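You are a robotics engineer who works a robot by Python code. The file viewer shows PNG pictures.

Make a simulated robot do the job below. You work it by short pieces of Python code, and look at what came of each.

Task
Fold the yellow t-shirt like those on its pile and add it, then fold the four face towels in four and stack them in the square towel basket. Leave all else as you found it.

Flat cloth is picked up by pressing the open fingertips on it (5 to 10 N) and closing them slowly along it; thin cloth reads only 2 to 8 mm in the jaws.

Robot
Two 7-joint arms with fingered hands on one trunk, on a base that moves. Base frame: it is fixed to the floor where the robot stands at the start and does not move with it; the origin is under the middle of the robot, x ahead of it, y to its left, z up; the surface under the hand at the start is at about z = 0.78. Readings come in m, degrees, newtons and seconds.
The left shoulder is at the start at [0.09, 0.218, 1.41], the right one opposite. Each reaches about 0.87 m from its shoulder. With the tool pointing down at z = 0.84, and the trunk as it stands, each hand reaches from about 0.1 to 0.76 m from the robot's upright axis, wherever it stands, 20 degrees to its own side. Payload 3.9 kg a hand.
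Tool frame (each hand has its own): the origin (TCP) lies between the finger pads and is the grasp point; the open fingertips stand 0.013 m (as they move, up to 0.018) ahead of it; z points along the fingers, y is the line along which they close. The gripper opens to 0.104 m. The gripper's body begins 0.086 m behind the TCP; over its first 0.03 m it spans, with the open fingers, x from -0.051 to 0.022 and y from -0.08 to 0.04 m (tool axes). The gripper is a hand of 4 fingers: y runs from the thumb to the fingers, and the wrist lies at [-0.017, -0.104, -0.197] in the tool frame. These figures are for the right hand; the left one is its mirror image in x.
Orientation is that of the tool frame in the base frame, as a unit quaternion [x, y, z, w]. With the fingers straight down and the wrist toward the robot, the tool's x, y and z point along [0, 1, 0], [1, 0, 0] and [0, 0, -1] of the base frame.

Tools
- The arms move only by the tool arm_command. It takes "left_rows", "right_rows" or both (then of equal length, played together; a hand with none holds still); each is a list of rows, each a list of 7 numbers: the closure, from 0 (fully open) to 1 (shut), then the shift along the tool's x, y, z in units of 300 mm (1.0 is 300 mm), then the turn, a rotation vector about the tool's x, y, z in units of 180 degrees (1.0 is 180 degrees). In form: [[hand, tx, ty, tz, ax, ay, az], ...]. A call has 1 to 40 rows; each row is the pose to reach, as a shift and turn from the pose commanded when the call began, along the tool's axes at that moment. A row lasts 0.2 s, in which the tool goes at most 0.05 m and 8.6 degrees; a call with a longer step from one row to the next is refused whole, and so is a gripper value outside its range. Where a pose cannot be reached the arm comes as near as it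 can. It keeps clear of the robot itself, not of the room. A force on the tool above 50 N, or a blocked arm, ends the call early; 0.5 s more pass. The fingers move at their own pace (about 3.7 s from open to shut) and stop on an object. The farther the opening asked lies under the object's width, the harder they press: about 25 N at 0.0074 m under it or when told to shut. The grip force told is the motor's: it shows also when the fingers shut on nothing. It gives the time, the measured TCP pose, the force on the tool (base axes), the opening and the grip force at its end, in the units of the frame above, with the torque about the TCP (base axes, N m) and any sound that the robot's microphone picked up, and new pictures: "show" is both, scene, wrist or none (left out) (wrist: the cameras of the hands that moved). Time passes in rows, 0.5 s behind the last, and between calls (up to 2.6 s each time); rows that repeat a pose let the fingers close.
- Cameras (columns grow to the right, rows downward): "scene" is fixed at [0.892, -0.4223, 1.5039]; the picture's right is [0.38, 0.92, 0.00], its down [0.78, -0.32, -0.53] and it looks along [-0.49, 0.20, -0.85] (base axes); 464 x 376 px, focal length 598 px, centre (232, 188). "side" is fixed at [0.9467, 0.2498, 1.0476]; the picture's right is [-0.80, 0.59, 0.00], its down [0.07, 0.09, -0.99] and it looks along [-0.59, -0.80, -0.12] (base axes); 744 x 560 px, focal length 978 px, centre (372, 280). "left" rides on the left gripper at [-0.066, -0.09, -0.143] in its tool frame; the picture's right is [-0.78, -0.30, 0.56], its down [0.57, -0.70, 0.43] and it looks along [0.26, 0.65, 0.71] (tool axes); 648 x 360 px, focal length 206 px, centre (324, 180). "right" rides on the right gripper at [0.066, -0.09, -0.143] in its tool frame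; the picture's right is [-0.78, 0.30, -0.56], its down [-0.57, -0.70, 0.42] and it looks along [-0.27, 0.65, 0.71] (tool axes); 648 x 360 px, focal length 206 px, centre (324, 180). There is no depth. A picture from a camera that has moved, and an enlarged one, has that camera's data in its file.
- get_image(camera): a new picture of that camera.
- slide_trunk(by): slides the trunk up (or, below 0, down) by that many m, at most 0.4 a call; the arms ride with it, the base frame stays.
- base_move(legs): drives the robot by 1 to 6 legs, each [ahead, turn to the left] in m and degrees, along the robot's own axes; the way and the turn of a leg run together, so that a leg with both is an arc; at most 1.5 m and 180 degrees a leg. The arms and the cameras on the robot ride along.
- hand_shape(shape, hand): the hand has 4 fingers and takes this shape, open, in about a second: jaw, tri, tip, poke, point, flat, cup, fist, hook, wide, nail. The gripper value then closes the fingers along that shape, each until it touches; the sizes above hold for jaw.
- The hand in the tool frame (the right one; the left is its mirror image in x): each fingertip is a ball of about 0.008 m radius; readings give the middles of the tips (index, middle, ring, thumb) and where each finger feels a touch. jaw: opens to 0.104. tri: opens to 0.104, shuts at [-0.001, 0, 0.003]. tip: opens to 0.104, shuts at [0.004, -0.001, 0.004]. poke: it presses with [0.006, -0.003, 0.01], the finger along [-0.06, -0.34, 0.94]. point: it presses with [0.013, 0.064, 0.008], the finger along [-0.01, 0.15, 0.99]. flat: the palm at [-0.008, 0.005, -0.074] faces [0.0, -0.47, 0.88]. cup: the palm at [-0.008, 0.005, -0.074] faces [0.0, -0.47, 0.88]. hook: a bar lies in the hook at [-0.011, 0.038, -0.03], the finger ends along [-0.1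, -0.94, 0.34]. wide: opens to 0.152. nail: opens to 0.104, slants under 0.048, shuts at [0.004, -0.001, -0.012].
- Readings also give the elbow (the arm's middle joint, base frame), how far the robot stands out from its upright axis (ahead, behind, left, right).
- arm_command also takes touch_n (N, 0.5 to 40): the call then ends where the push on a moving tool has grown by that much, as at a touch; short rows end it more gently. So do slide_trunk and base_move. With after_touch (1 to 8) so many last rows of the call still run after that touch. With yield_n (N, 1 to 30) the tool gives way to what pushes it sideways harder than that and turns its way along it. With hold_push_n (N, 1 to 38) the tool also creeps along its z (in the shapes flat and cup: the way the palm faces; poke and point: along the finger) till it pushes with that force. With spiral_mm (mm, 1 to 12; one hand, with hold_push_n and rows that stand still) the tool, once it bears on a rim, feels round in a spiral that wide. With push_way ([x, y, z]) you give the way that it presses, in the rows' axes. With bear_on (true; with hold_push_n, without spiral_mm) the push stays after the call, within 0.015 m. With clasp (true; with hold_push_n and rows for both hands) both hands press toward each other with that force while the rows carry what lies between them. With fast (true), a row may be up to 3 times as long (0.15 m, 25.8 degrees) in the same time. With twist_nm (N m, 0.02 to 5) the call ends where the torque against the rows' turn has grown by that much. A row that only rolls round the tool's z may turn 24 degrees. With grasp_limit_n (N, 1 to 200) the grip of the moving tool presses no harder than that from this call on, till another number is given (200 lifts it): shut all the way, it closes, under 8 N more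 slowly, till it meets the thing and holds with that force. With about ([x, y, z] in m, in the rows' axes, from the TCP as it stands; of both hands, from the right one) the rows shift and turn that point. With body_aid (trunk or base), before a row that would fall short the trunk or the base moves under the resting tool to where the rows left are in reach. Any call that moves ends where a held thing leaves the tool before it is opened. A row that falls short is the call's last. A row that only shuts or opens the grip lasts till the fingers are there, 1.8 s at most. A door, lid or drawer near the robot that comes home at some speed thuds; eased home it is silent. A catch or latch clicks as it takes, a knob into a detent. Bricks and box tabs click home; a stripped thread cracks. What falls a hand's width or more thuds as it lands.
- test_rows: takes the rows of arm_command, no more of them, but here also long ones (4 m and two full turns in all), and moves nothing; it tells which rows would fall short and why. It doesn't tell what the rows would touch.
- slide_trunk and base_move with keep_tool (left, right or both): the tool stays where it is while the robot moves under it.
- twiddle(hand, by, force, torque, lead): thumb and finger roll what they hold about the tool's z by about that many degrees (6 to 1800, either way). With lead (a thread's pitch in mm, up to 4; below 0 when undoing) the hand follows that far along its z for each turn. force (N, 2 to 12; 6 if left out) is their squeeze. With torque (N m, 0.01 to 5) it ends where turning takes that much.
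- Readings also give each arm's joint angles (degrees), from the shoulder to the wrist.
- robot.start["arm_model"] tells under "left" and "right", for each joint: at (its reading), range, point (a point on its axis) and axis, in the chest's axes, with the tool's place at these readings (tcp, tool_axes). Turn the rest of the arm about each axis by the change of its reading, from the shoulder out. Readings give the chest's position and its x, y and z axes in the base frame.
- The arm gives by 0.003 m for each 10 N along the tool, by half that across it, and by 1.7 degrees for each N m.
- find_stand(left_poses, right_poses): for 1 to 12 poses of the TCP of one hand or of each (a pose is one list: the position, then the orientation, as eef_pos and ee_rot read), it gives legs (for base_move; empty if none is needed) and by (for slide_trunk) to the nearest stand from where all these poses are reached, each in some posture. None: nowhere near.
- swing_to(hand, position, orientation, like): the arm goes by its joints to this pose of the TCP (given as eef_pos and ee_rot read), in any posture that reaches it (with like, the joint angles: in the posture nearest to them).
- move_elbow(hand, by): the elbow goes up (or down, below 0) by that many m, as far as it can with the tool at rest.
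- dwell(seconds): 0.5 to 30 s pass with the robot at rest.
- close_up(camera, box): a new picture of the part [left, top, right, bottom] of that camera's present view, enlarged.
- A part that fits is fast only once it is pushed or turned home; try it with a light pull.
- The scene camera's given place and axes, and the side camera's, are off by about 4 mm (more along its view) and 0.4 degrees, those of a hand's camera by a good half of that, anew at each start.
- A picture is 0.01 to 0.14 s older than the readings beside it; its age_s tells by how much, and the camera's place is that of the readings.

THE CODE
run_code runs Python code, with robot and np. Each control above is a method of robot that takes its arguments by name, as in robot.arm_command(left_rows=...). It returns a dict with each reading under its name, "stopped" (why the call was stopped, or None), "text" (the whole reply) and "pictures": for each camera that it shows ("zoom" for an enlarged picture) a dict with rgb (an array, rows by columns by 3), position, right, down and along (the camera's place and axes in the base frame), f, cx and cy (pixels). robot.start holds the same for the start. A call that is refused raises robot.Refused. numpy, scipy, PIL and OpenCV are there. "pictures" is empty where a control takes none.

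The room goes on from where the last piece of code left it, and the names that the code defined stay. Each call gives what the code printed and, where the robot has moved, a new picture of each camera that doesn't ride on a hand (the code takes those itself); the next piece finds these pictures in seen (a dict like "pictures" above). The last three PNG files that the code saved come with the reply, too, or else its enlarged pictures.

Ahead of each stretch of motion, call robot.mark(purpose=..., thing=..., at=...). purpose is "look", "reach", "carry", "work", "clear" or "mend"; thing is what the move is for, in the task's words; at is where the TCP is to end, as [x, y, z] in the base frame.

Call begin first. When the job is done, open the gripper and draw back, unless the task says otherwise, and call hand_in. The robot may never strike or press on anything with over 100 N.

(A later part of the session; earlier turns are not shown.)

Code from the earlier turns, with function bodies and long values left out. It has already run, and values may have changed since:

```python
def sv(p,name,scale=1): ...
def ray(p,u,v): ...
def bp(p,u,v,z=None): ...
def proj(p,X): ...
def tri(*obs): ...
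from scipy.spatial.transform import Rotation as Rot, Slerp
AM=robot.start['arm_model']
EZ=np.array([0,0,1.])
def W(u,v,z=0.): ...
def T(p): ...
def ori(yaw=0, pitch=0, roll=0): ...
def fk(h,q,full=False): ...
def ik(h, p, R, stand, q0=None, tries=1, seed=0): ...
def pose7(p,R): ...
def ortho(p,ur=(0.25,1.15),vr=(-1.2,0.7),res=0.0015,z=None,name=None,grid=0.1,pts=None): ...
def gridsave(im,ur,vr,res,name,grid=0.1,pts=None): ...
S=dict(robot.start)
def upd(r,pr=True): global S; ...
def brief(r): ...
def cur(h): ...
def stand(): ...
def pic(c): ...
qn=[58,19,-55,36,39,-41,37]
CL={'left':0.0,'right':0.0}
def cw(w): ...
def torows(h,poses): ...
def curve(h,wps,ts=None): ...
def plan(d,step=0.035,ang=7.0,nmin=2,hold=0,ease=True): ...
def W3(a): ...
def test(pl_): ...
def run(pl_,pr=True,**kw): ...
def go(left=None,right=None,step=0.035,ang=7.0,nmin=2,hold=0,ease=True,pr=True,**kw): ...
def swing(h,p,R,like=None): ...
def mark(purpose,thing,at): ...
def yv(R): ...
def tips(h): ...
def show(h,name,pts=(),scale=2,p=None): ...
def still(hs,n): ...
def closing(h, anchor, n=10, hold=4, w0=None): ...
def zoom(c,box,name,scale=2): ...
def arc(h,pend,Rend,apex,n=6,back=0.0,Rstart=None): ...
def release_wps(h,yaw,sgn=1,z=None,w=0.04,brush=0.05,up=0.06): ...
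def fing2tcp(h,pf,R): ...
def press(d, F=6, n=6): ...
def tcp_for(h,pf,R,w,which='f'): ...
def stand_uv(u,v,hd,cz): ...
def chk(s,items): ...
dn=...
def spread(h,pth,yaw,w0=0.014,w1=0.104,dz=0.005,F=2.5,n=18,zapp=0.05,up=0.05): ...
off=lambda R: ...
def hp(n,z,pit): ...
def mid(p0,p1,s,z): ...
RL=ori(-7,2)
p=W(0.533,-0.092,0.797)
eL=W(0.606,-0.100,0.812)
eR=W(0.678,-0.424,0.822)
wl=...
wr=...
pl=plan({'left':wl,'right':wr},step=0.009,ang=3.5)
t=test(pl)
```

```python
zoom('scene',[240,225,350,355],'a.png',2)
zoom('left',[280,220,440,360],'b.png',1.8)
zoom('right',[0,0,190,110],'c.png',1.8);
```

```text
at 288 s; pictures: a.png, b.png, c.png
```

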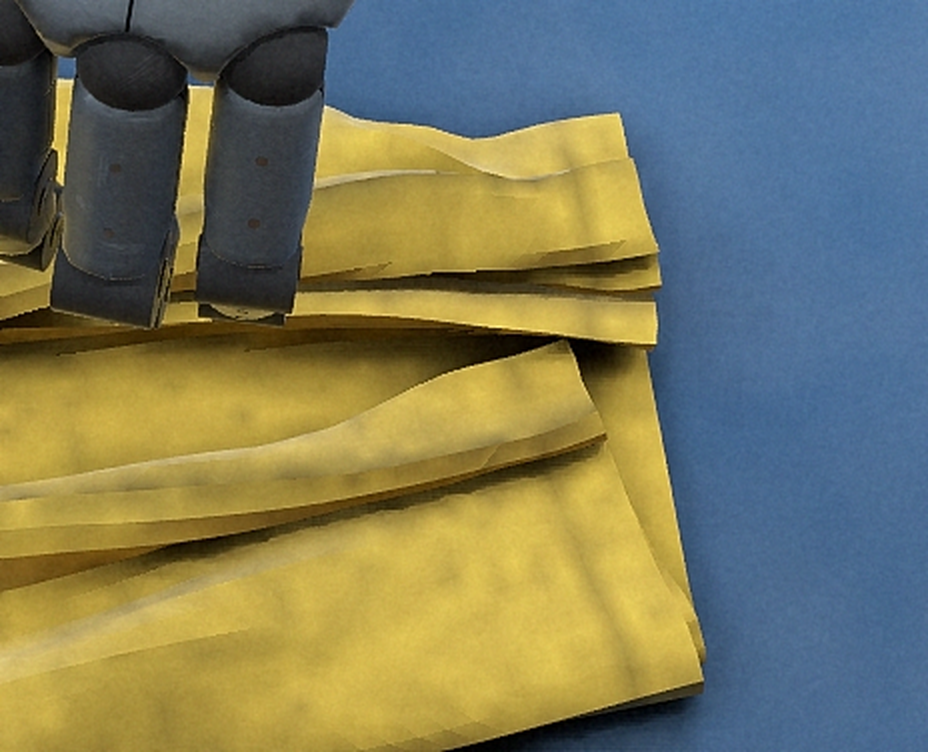

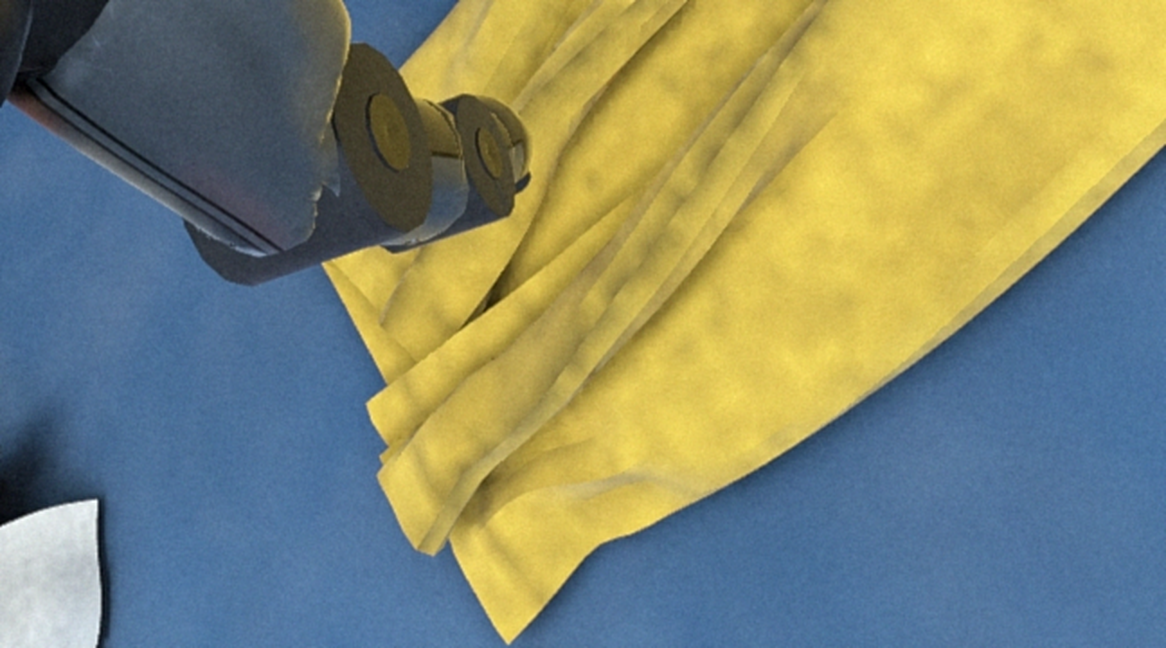

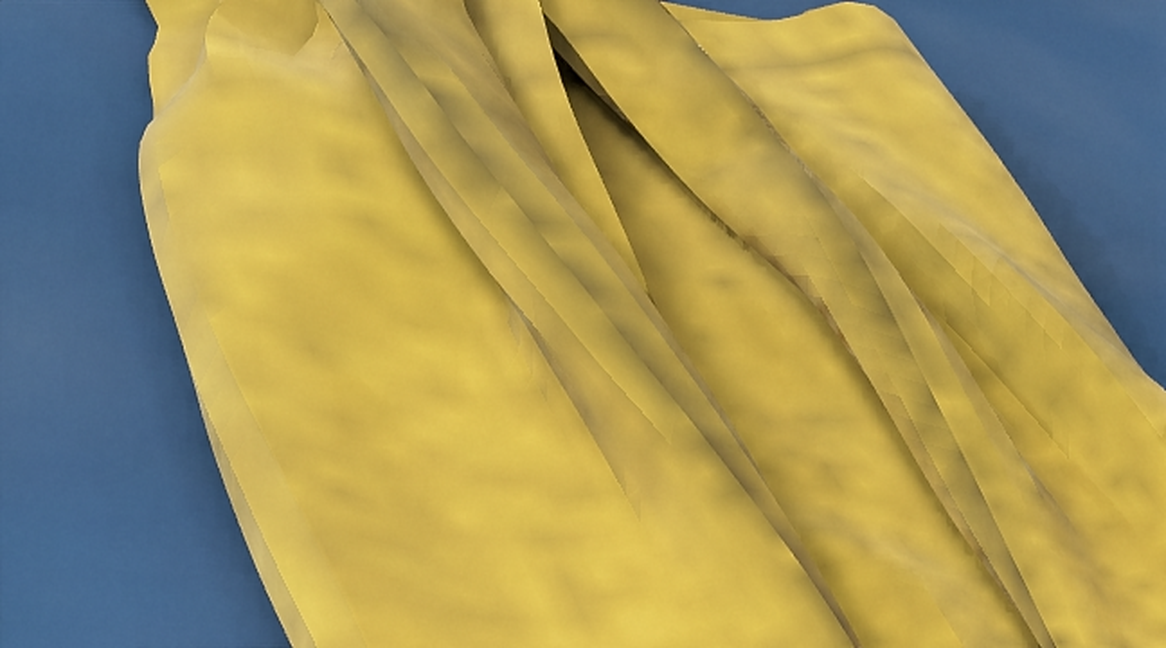

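```python
R=ori(-6,1)
w0=0.052
p=W(0.666,-0.100,0.803)
mark('mend','yellow t-shirt',p)
go(left=[(W(0.666,-0.112,0.845),R,cw(w0)),(p,R,cw(w0))],step=0.025,pr=False)
run(still(['left'],6),hold_push_n=4)
if S['left_force'][2]<2.5: run(still(['left'],4),hold_push_n=4)
print(np.round([T(t) for t in tips('left')],3),S['left_touch'])
p,R=cur('left');y=yv(R);n=12
run({'left':[(p-y*0.025*i/n,R,cw(w0+0.05*i/n)) for i in range(1,n+1)]},hold_push_n=4)
zoom('left',[240,120,460,330],'b.png',1.5)
zoom('scene',[200,200,350,365],'a.png',2);
```

```text
t=290.9 stop=None
 l uvz=[ 0.6661 -0.0995  0.795 ] F=[-0.7  0.4  2.8] w=0.0504 g=0.1 q=[ 17  22 -17  78  18 -51  13]
 r uvz=[ 0.6593 -0.5001  0.9195] F=[-0.1  0.   0.1] w=0.0313 g=0.0 q=[ 47  52 -63  98  41 -50  44]
  off left [-0.0001  0.0001 -0.0074] 0.3
[[ 0.698 -0.113  0.791]
 [ 0.701 -0.092  0.792]
 [ 0.703 -0.071  0.796]
 [ 0.632 -0.096  0.791]] [None, None, None, [-0.0029, -0.0298, 0.0133]]
t=293.8 stop=None
 l uvz=[ 0.6412 -0.0979  0.7924] F=[0.  0.4 4.2] w=0.0943 g=0.0 q=[ 12  23 -16  83  17 -51  13]
 r uvz=[ 0.6591 -0.5002  0.9196] F=[-0.1  0.1  0.3] w=0.0313 g=0.0 q=[ 47  52 -63  98  41 -50  44]
at 294 s; pictures: scene, side, b.png, a.png
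```

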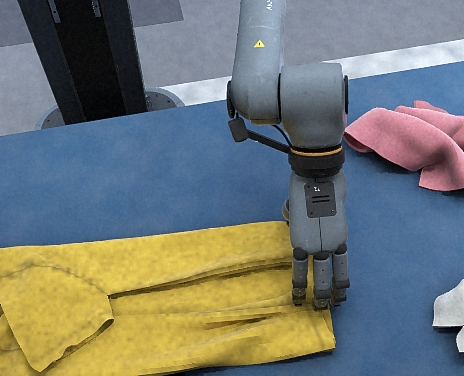

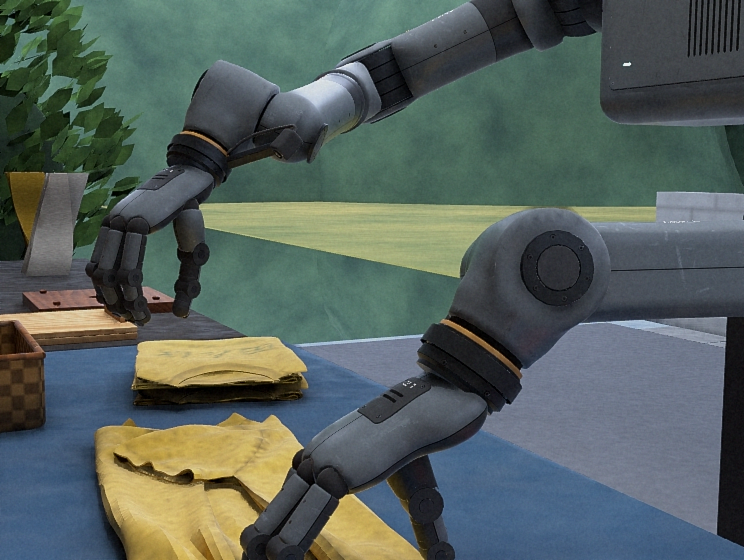

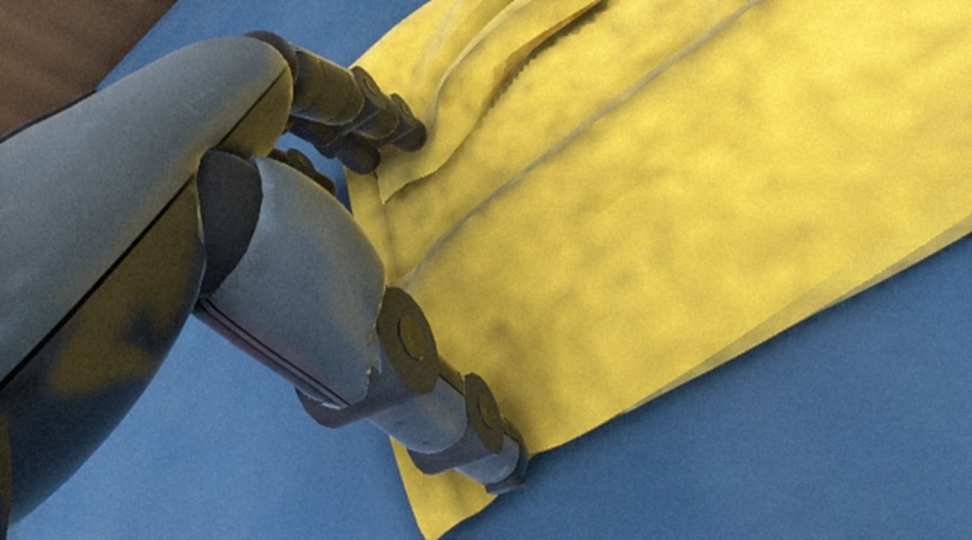

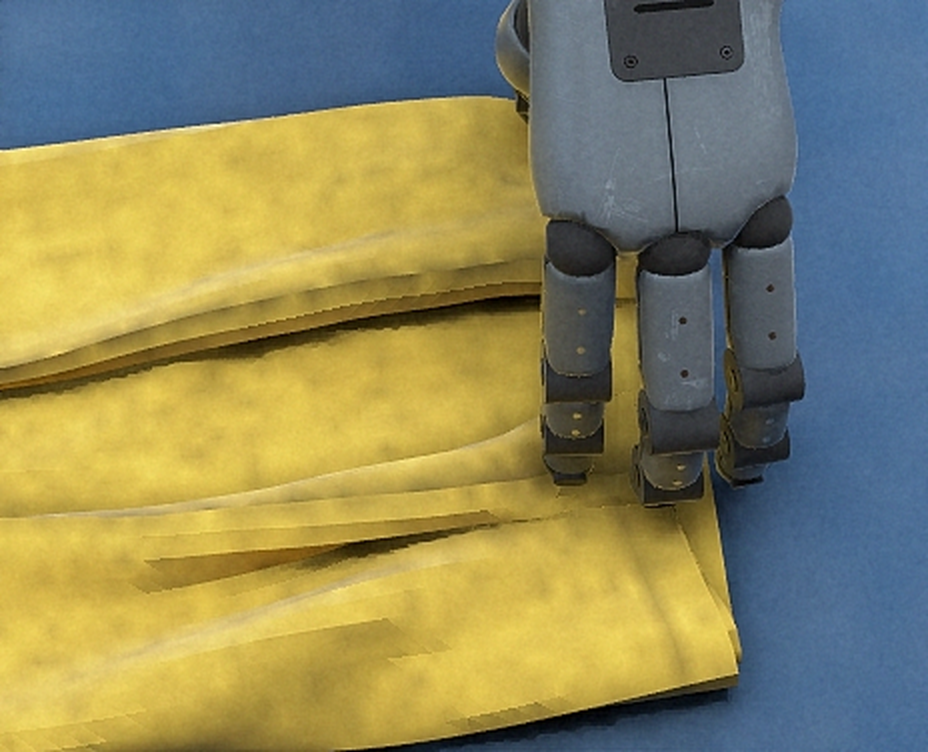

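```python
print(qn if 'qn' in dir() else None)
print(AM['left']['range']);print(AM['right']['range'])
print({k:S[k] for k in S if 'stand' in k or 'out' in k})
A_=np.array([0.225,0.974]);B_=np.array([0.974,-0.225]);H0=np.array([0.561,-0.629])
def keyposes(far):
    near='left' if far=='right' else 'right'
    out={}
    for h,t in ((far,0.066),(near,-0.066)):
        y0,y1=(-95,-103) if h=='left' else (85,77)
        sg=1 if h=='left' else -1   # pitch that points the tips toward the fold
        m=[(np.array([0.63,-0.47])+t*np.array([1,-0.08]),0.80,y0,0),(H0-0.05*A_+t*B_,0.92,y1,-10*sg),(H0-0.29*A_+t*B_,1.03,y1,-10*sg),(H0-0.18*A_+t*B_,0.99,y1,10*sg),(H0-0.075*A_+t*B_,0.845,y1,25*sg)]
        out[h]=[(W(p[0],p[1],z),ori(y,pi)) for p,z,y,pi in m]
    return out
def score(s,kp,verbose=False):
    tot=0;mm=1e9
    for h in kp:
        rg=np.array(AM[h]['range']);q=qn[h] if isinstance(qn,dict) else qn
        for p,R in kp[h]:
            e,q=ik(h,p,R,s,q0=q,tries=1);tot+=e
            mg=np.minimum(q-rg[:,0],rg[:,1]-q).min();mm=min(mm,mg)
            if verbose: print(h,round(e,2),np.round(q).astype(int),round(mg))
    return tot,mm
import itertools,time
t0=time.time();res=[]
for far in ('right','left'):
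    kp=keyposes(far)
    for (u,v,hd),cz in itertools.product([(0.03,-0.68,0),(0.03,-0.55,-15),(0.08,-0.5,-25),(0.12,-0.55,-25),(0.03,-0.4,-30),(0.12,-0.45,-40)],[1.3,1.4]):
        e,m=score(stand_uv(u,v,hd,cz),kp);res.append((far,u,v,hd,cz,round(e,2),round(m)))
        print(res[-1])
print(time.time()-t0)
```

```text
[58, 19, -55, 36, 39, -41, 37]
[[-66.0, 170.0], [-23.0, 147.0], [-147.0, 147.0], [2.0, 144.0], [-164.0, 164.0], [-115.0, 115.0], [-172.0, 172.0]]
[[-66.0, 170.0], [-23.0, 147.0], [-147.0, 147.0], [2.0, 144.0], [-164.0, 164.0], [-115.0, 115.0], [-172.0, 172.0]]
{'stands out': [0.71, 0.24, 0.39, 0.48], "left joints allow a turn about the tool's z of": [90.0, -120.0], "right joints allow a turn about the tool's z of": [140.0, -100.0], 'left hand out of reach, approached as far as the arm can': "row 14 (row 14: the arm would meet the robot's body; short by 0.023 m and 3.0 degrees)"}
('right', 0.03, -0.68, 0, 1.3, np.float64(29.96), 3)
('right', 0.03, -0.68, 0, 1.4, np.float64(28.0), 3)
('right', 0.03, -0.55, -15, 1.3, np.float64(9.27), 3)
('right', 0.03, -0.55, -15, 1.4, np.float64(15.53), 3)
('right', 0.08, -0.5, -25, 1.3, np.float64(9.9), 3)
('right', 0.08, -0.5, -25, 1.4, np.float64(13.05), 3)
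('right', 0.12, -0.55, -25, 1.3, np.float64(5.31), 3)
('right', 0.12, -0.55, -25, 1.4, np.float64(9.77), 3)
('right', 0.03, -0.4, -30, 1.3, np.float64(21.33), 7)
('right', 0.03, -0.4, -30, 1.4, np.float64(46.95), 3)
('right', 0.12, -0.45, -40, 1.3, np.float64(8.0), 3)
('right', 0.12, -0.45, -40, 1.4, np.float64(17.35), 3)
('left', 0.03, -0.68, 0, 1.3, np.float64(3.64), 10)
('left', 0.03, -0.68, 0, 1.4, np.float64(19.13), 3)
('left', 0.03, -0.55, -15, 1.3, np.float64(6.39), 3)
('left', 0.03, -0.55, -15, 1.4, np.float64(37.42), 3)
('left', 0.08, -0.5, -25, 1.3, np.float64(0.0), 19)
('left', 0.08, -0.5, -25, 1.4, np.float64(8.53), 3)
('left', 0.12, -0.55, -25, 1.3, np.float64(0.0), 14)
('left', 0.12, -0.55, -25, 1.4, np.float64(1.56), 3)
('left', 0.03, -0.4, -30, 1.3, np.float64(16.51), 3)
('left', 0.03, -0.4, -30, 1.4, np.float64(21.34), 3)
('left', 0.12, -0.45, -40, 1.3, np.float64(0.0), 11)
('left', 0.12, -0.45, -40, 1.4, np.float64(3.23), 3)
5.9152891635894775
at 294 s; pictures: none, as the robot has not moved
```

```python
score(stand_uv(0.115,-0.445,-42,1.30),keyposes('left'),True)
pL,RL=cur('left')
mark('reach','yellow t-shirt',W(0.69,-0.47,0.81))
pl=plan({'left':[(pL+0.035*EZ,RL,cw(0.1)),(W(0.68,-0.25,0.91),ori(-50,0),cw(0.08)),(W(0.70,-0.43,0.90),ori(-95,0),cw(0.06))],
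         'right':[(W(0.64,-0.505,0.92),ori(28,0),cw(0.036)),(W(0.58,-0.51,0.91),ori(58,0),cw(0.05)),(W(0.545,-0.50,0.90),ori(85,0),cw(0.06))]},step=0.035)
t=test(pl);print(len(pl['left']),t[:300])
```

```text
left 0.0 [ 16  78 -52  97 109 -28 -58] 47
left 0.0 [ 44  60 -62 108  71 -52  -8] 36
left 0.0 [ 77  25 -71  69  83 -60  -4] 48
left 0.0 [ 52  53 -63 103  74 -37  -5] 41
left 0.0 [ 30  57 -57  92 125 -21 -73] 39
right 0.0 [ 61 -18 -84  44  97 -51 -68] 5
right 0.0 [ 58  35 -73  97 106 -54 -62] 47
right 0.0 [ 65  56 -64  84 130 -80 -85] 34
right 0.0 [ 68  48 -72 105 101 -68 -55] 39
right 0.0 [ 60  22 -85  92  69 -66 -36] 45
15 left hand would fall short: row 14, 15 (row 14: the arm is stretched; short by 0.015 m and 4.0 degrees; the last pose is in reach with the trunk moved by -0.15 m; with body_aid the robot looks for a place from which the rows are in reach)
left fingertips at the last pose, as now bent (base frame): [
at 294 s; pictures: scene, side
```

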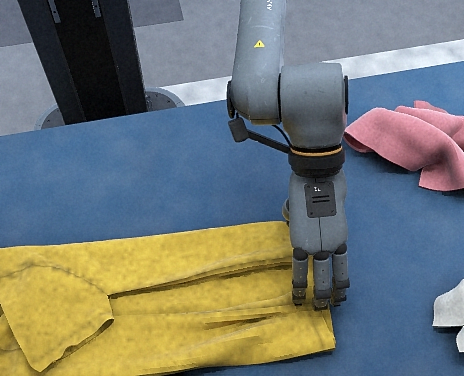

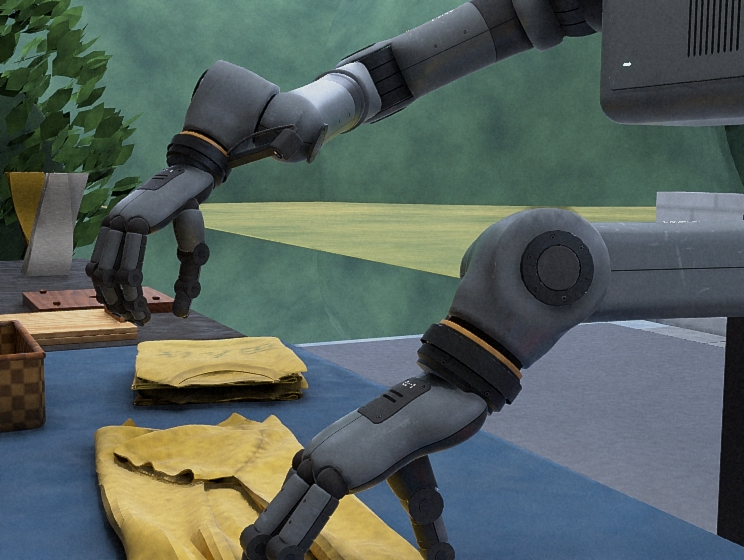

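```python
def rel(p,R,sn):
    s=stand();Rn=Rot.from_euler('z',s[2]-sn[2],degrees=True)
    return Rn.apply(p-np.array([sn[0],sn[1],sn[3]]))+np.array([s[0],s[1],s[3]]),Rn*R
def test_at(sn,d,pre=None):
    pl={h:[(*rel(p,R,sn),CL[h]) for p,R in w] for h,w in d.items()}
    t=test(pl);return t.split('\n')[0][:420]
kp=keyposes('left')
kp2={h:[(w[0][0]+0.1*EZ,w[0][1])]+w for h,w in kp.items()}
for c in [(0.115,-0.445,-42,1.30),(0.10,-0.47,-35,1.30),(0.10,-0.50,-30,1.30),(0.10,-0.52,-25,1.30),(0.10,-0.52,-25,1.27),(0.08,-0.55,-20,1.27),(0.1,-0.58,-15,1.27)]:
    print(c,test_at(stand_uv(*c),kp2))
```

```text
(0.115, -0.445, -42, 1.3) right hand would fall short: row 2 (row 2: the arm would meet the robot's body; short by 0.014 m and 0.0 degrees; another posture of the arm reaches the last pose; with body_aid the robot looks for a place from which the rows are in reach)
(0.1, -0.47, -35, 1.3) every row is in reach
(0.1, -0.5, -30, 1.3) every row is in reach
(0.1, -0.52, -25, 1.3) every row is in reach
(0.1, -0.52, -25, 1.27) every row is in reach
(0.08, -0.55, -20, 1.27) every row is in reach
(0.1, -0.58, -15, 1.27) every row is in reach
at 296 s; pictures: scene, side
```

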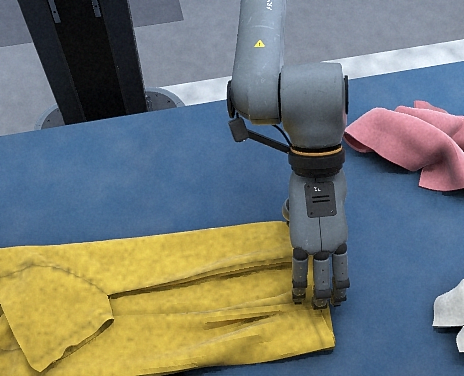

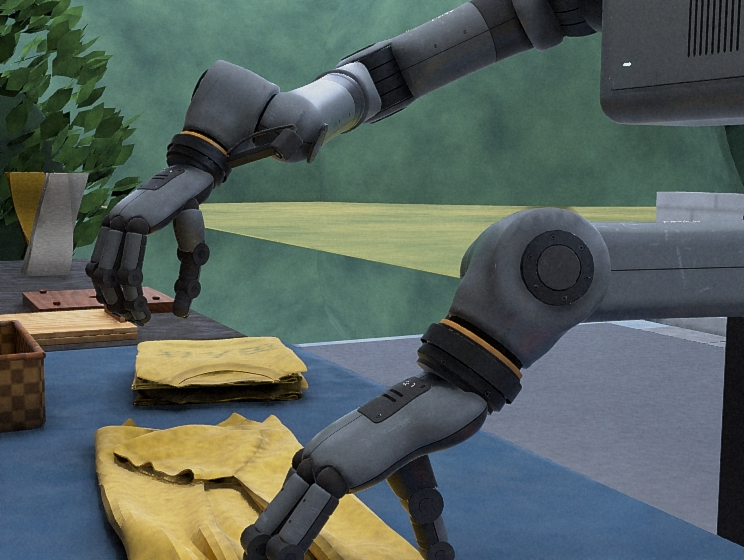

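```python
sn=stand_uv(0.10,-0.515,-27,stand()[3])
print(test_at(sn,kp2))
pL,RL=cur('left');pR,RR=cur('right')
tl=rel(W(0.705,-0.42,0.93),ori(-95,0),sn);tr=rel(W(0.53,-0.63,0.94),ori(75,0),sn)
print(np.round(T(tl[0]),3),np.round(T(tr[0]),3))
mark('reach','yellow t-shirt',W(0.69,-0.47,0.81))
pl=plan({'left':[(pL+0.03*EZ,RL,cw(0.1)),(tl[0],tl[1],cw(0.06))],'right':[(pR+0.1*(tr[0]-pR),ori(28,0),cw(0.036)),(tr[0],tr[1],cw(0.06))]},step=0.035)
t=test(pl);print(len(pl['left']),t[:300])
def legs_to(u,v,hd):
    s=stand();b=S['robot x, y, heading'];d=W(u,v)[:2]-np.array(b[:2]);a=np.degrees(np.arctan2(d[1],d[0]))
    wrap=lambda x:(x+180)%360-180
    return [[0,float(wrap(a-b[2]))],[float(np.linalg.norm(d)),0],[0,float(wrap(hd-10-a))]]
print(legs_to(0.10,-0.515,-27))
if t.startswith('every'):
    run(pl)
    ps=pic('scene');ortho(ps,(0.4,0.85),(-0.6,0.05),0.0007,0.787,'a.png',0.05)
    sv(pic('right'),'b.png',2)
```

```text
every row is in reach
[ 0.521 -0.009  0.93 ] [ 0.457 -0.275  0.94 ]
13 every row is in reach
left fingertips at the last pose, as now bent (base frame): [[0.511, -0.149, 0.924], [0.534, -0.154, 0.925], [0.558, -0.15, 0.928], [0.5, -0.041, 0.927]]
right fingertips at the last pose, as now bent (base frame): [[0.391, -0.327, 0.935], [0.411, -0.327, 0.935], [0.432, -0.326
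[[0, -61.052055674491626], [0.17293778950744593, 0], [0, 34.75205567449163]]
t=301.4 stop=None
 l uvz=[ 0.521  -0.0081  0.9288] F=[-0.4  0.4  0.1] w=0.0590 g=0.2 q=[  5  52   2 102  85 -83 -56]
 r uvz=[ 0.4557 -0.2761  0.9393] F=[ 0.2 -0.3  0. ] w=0.0601 g=0.1 q=[ 62  38 -74 110  84 -52 -25]
at 301 s; pictures: scene, side, a.png, b.png
```

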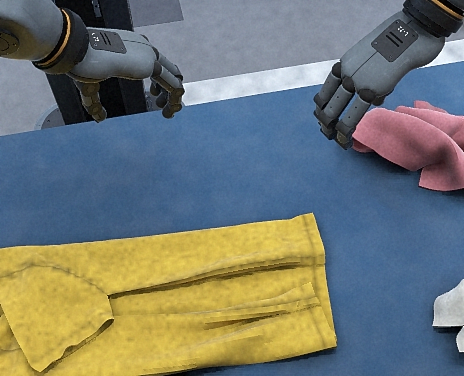

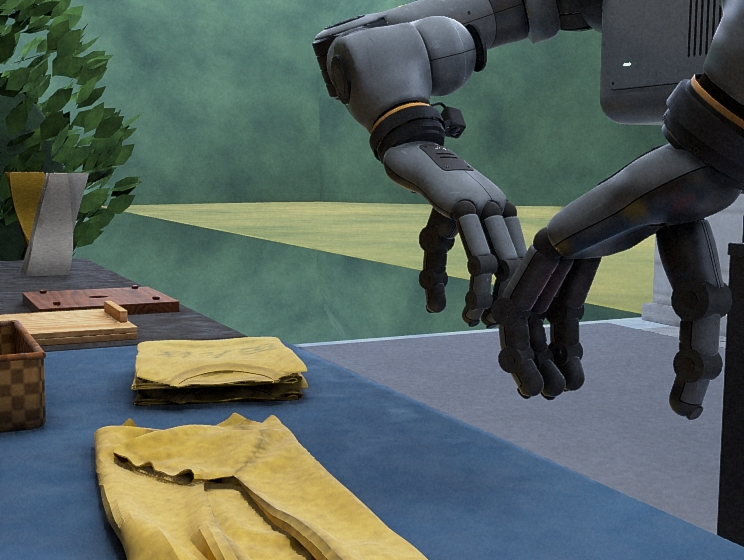

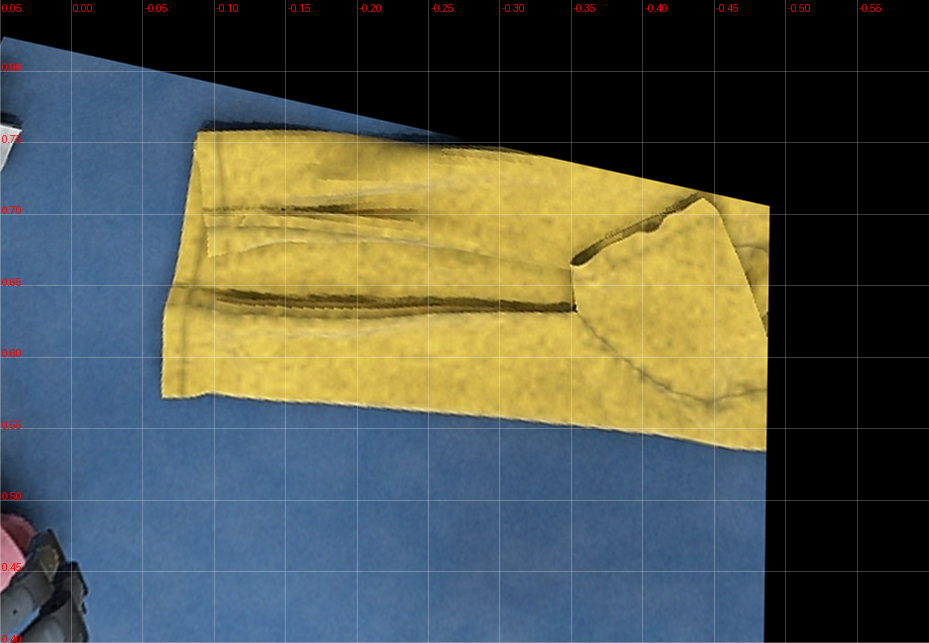

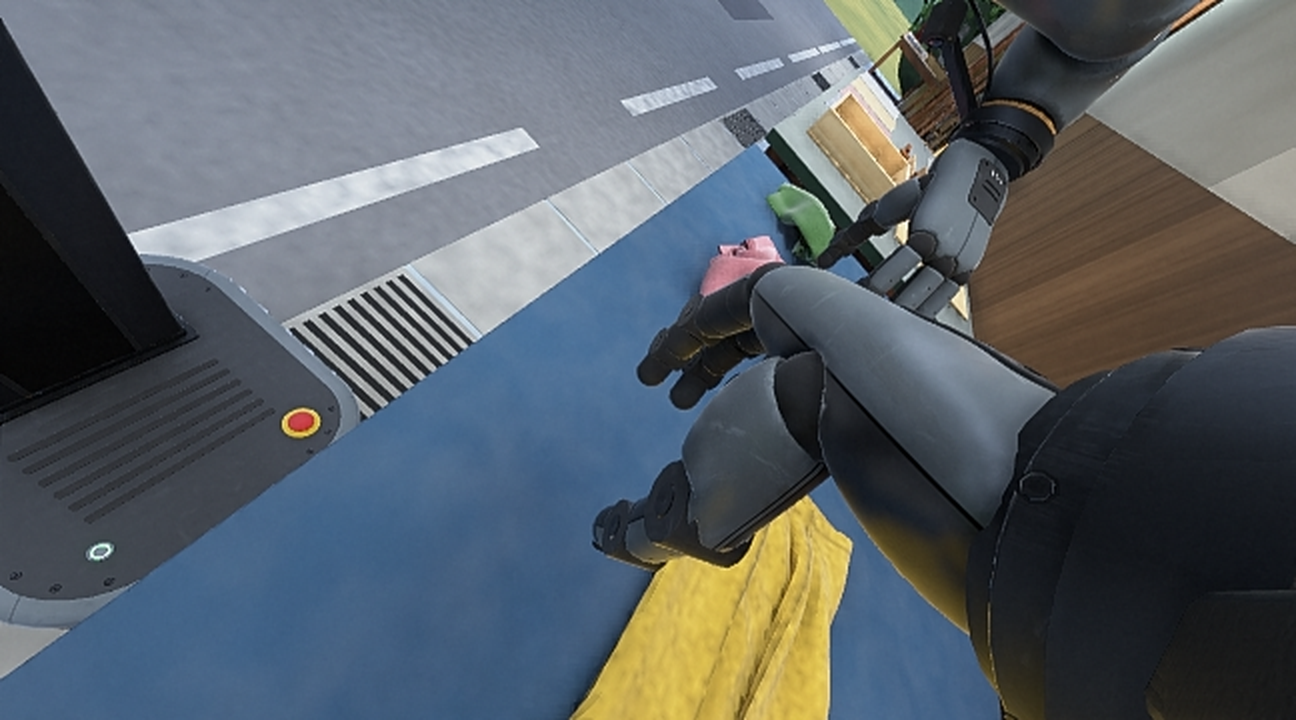

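```python
r=upd(robot.base_move(legs=[[0.0,-61],[0.173,0],[0,35]]))
print(np.round(T(np.array(S['chest position'])),3),S['robot x, y, heading'])
pl_=pic('left');pr=pic('right')
ortho(pl_,(0.35,0.85),(-1.0,-0.3),0.0007,0.787,'a.png',0.05)
ortho(pr,(0.35,0.85),(-0.75,-0.05),0.0007,0.787,'b.png',0.05)
sv(pl_,'c.png',2)
```

```text
t=307.3 stop=None
 l uvz=[ 0.7083 -0.4272  0.9288] F=[-0.2  0.4  0. ] w=0.0594 g=0.0 q=[  5  52   2 102  85 -83 -56]
 r uvz=[ 0.5292 -0.6357  0.9389] F=[0.1 0.  0.1] w=0.0601 g=0.0 q=[ 62  38 -74 109  84 -52 -26]
[ 0.102 -0.515  1.269] [0.0142, -0.5263, -37.7]
at 307 s; pictures: scene, side, a.png, b.png, c.png
```

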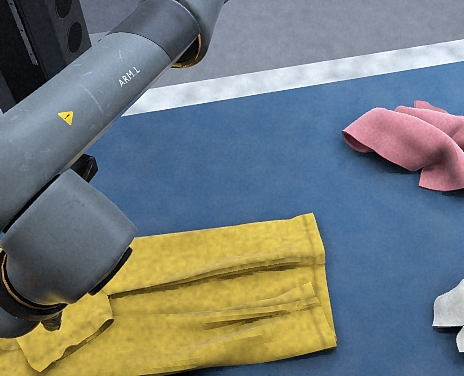

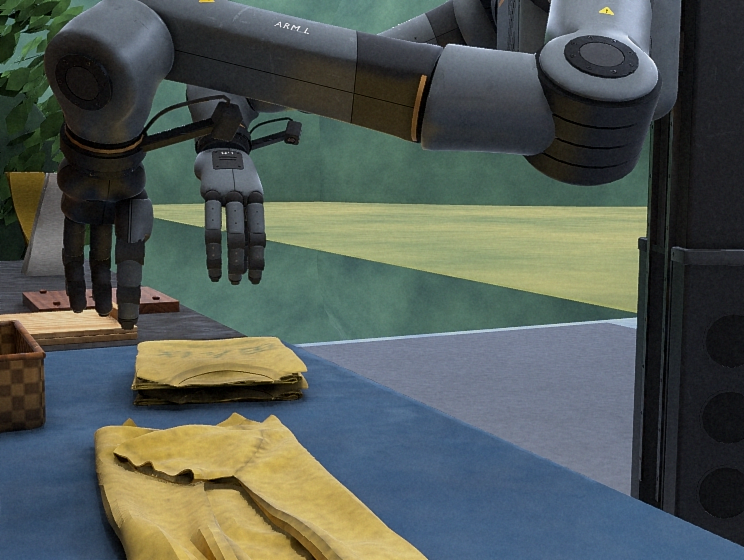

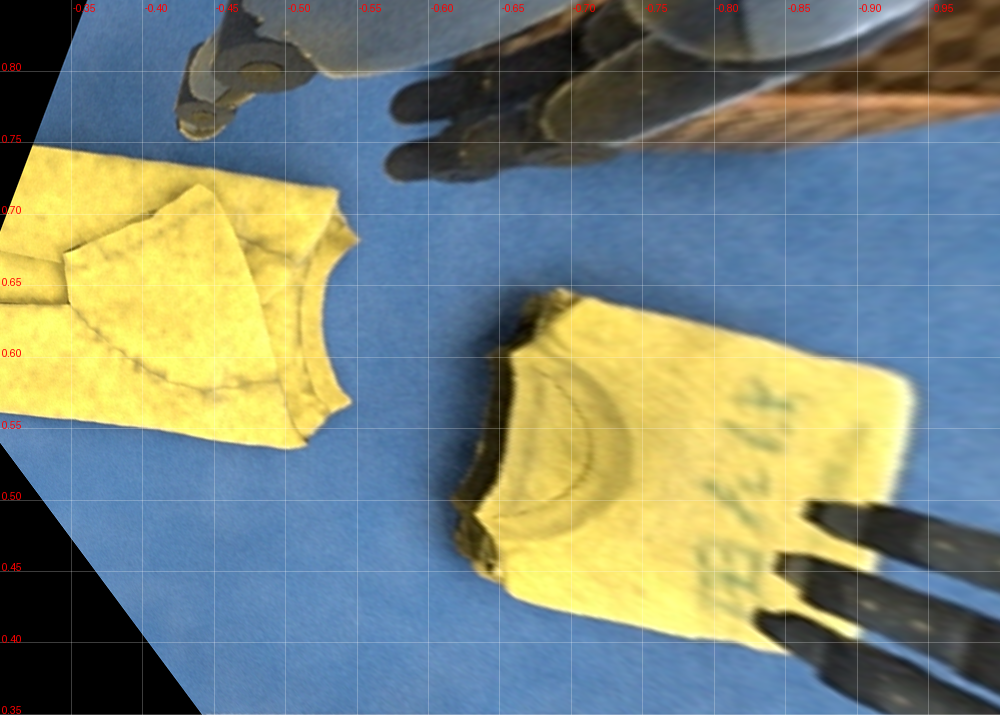

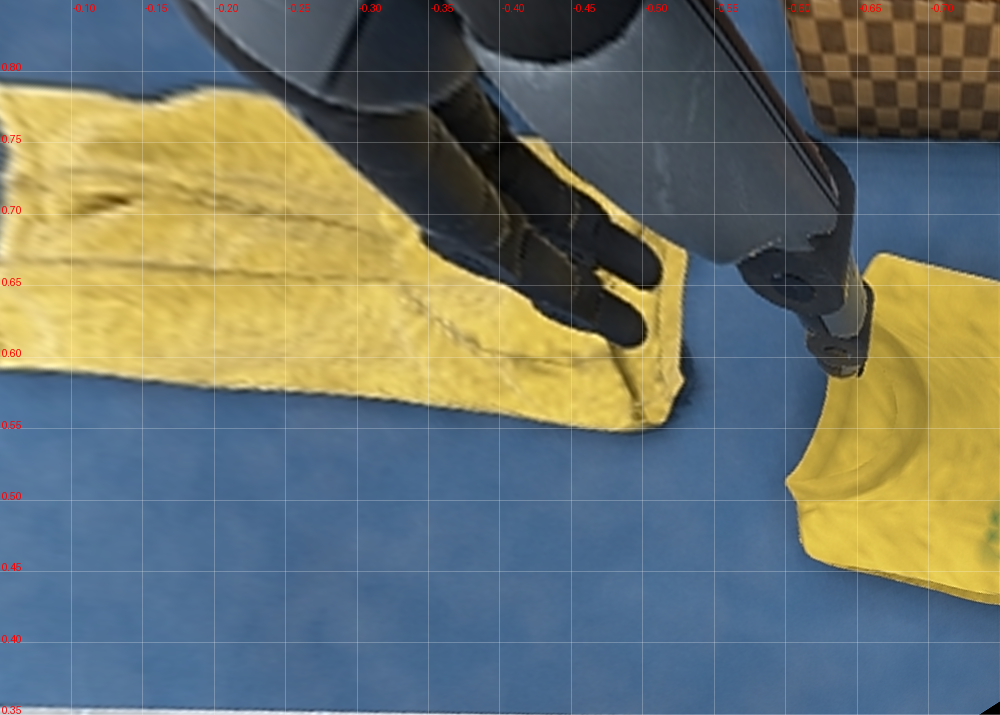

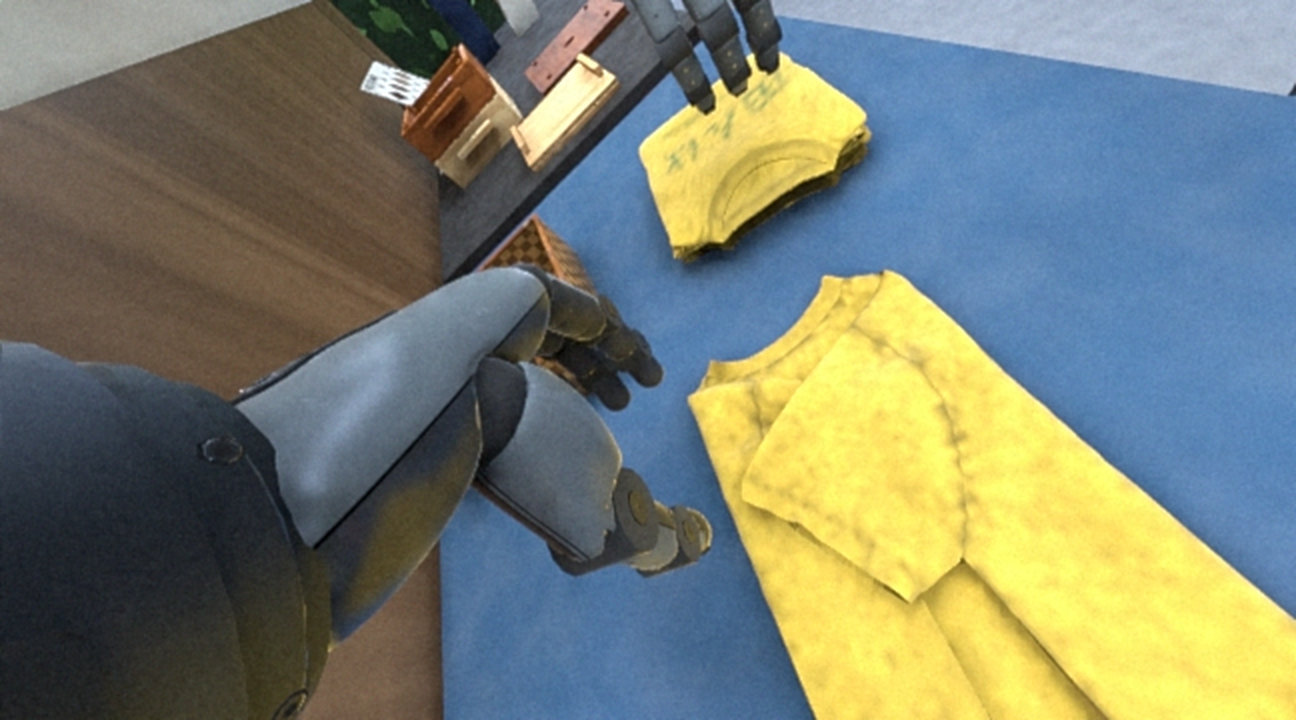

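```python
RL=ori(-96,0);RR=ori(84,0)
pL=W(0.689,-0.470,0.808);pR=W(0.568,-0.457,0.812)
mark('reach','yellow t-shirt',pL)
pl=plan({'left':[(W(0.695,-0.462,0.85),RL,cw(0.056)),(pL,RL,cw(0.056))],'right':[(W(0.555,-0.485,0.86),RR,cw(0.056)),(pR,RR,cw(0.056))]},step=0.028)
t=test(pl);print(len(pl['left']),t[:300])
if t.startswith('every'):
    run(pl)
    show('left','a.png',dn('left',0.79));show('right','b.png',dn('right',0.79))
```

```text
10 every row is in reach
left fingertips at the last pose, as now bent (base frame): [[0.577, -0.615, 0.804], [0.597, -0.622, 0.804], [0.618, -0.628, 0.808], [0.608, -0.545, 0.805]]
right fingertips at the last pose, as now bent (base frame): [[0.481, -0.509, 0.808], [0.501, -0.515, 0.808], [0.522, -0.
t=309.8 stop=None
 l uvz=[ 0.6892 -0.4701  0.8082] F=[-0.1  0.7 -0.1] w=0.0569 g=0.0 q=[  5  43 -10  93  75 -71 -62]
 r uvz=[ 0.5682 -0.4566  0.8117] F=[-0.2  0.1  0.3] w=0.0562 g=0.0 q=[ 64  -3 -85  65  88 -44 -41]
at 310 s; pictures: scene, side, a.png, b.png
```

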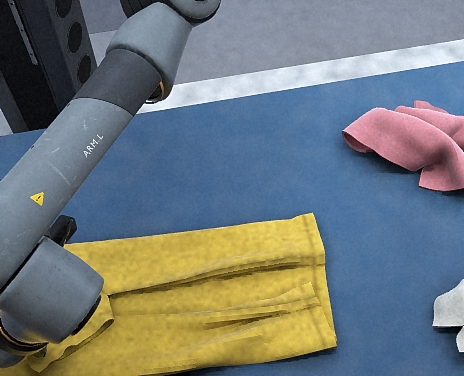

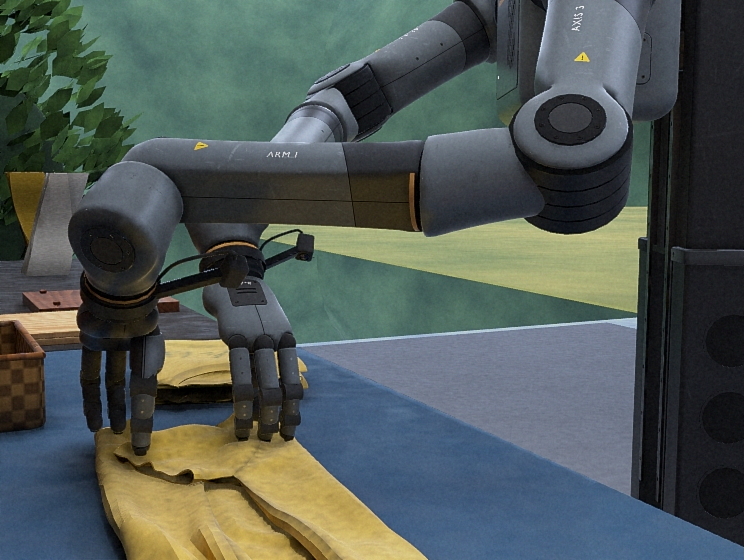

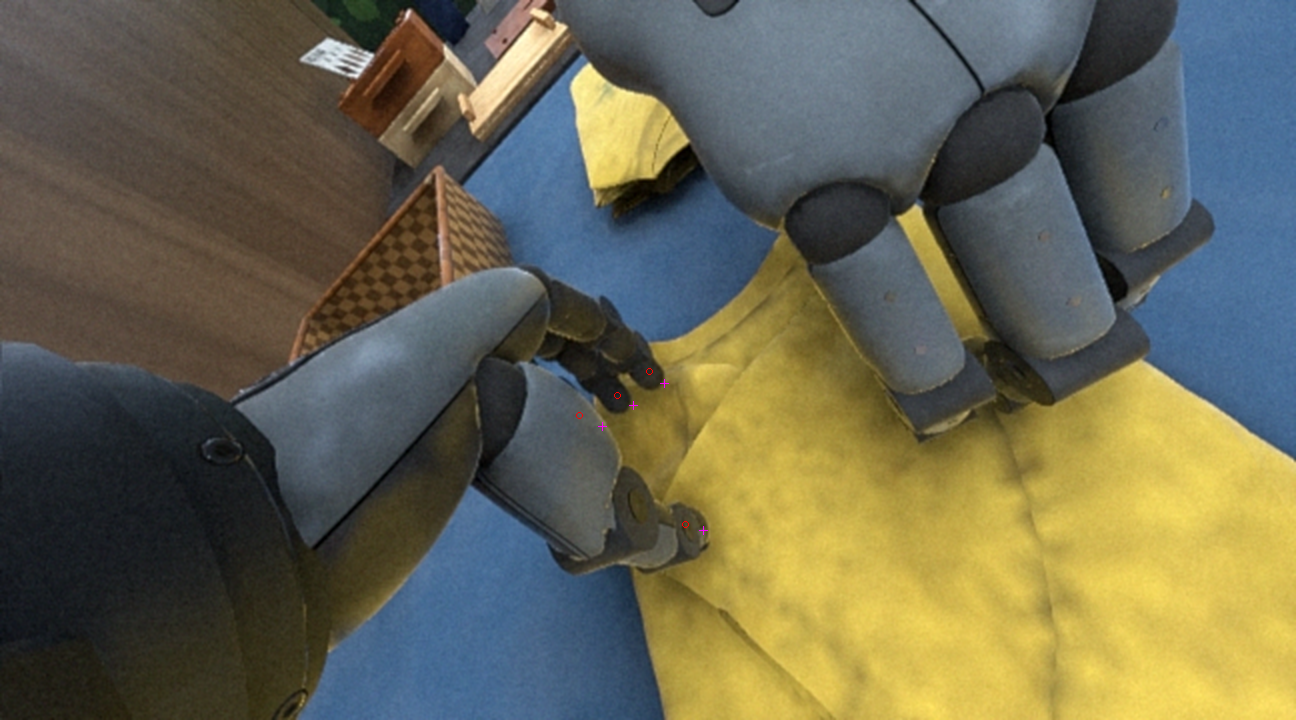

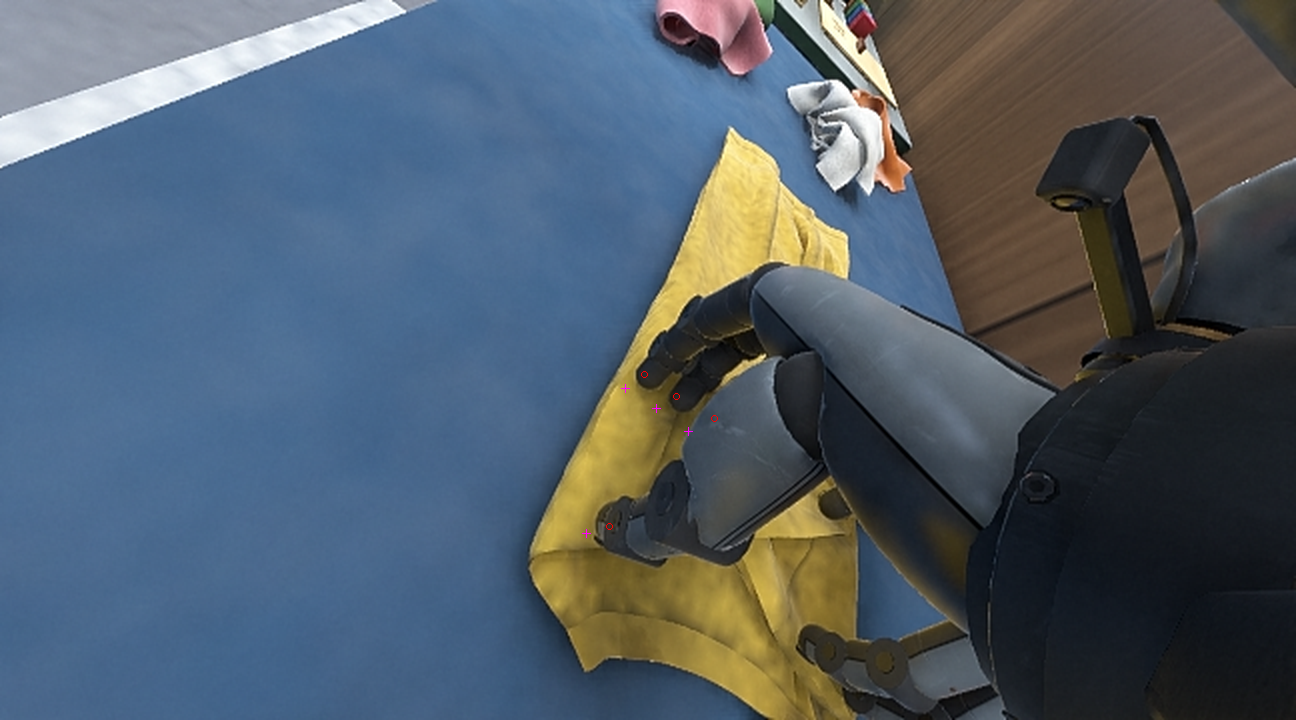

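```python
pl=plan({'left':[(W(0.689,-0.470,0.799),RL,None)],'right':[(W(0.570,-0.458,0.803),RR,None)]},step=0.012,nmin=2,hold=6)
run(pl,hold_push_n=6.5)
if min(S['left_force'][2],S['right_force'][2])<4: run(still(['left','right'],4),hold_push_n=6.5)
run({'left':closing('left',-0.9,14,3),'right':closing('right',0.9,14,3)},hold_push_n=6.5)
zoom('left',[240,120,460,300],'a.png',1.6)
zoom('right',[220,130,460,330],'b.png',1.6)
print(S['left_fingertips'],S['right_fingertips'])
```

```text
t=311.8 stop=None
 l uvz=[ 0.6895 -0.47    0.7949] F=[-0.2  0.9  5.9] w=0.0562 g=0.0 q=[  6  42 -12  91  74 -70 -63]
 r uvz=[ 0.5692 -0.4571  0.7988] F=[-0.7 -0.3  6.8] w=0.0562 g=0.0 q=[ 62  -5 -85  62  88 -43 -43]
  off left [ 0.0005 -0.     -0.0041] 0.6
  off right [-0.0008  0.0009 -0.0042] 0.5
t=315.7 stop=None
 l uvz=[ 0.6907 -0.4483  0.7943] F=[-2.3 -0.6  7.9] w=0.0119 g=25.3 q=[  4  43 -10  90  77 -71 -66]
 r uvz=[ 0.5719 -0.4351  0.7983] F=[ 0.6 -2.2  6.5] w=0.0104 g=25.0 q=[ 63 -10 -85  57  88 -44 -44]
[[-0.0085, 0.0155, 0.004], [0.0106, 0.0156, 0.0044], [0.0297, 0.0094, 0.0001], [-0.0008, -0.0065, 0.0002]] [[0.0072, 0.0134, 0.0042], [-0.0112, 0.014, 0.0031], [-0.03, 0.0094, 0.0001], [0.0002, -0.0061, 0.0]]
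at 316 s; pictures: scene, side, a.png, b.png
```

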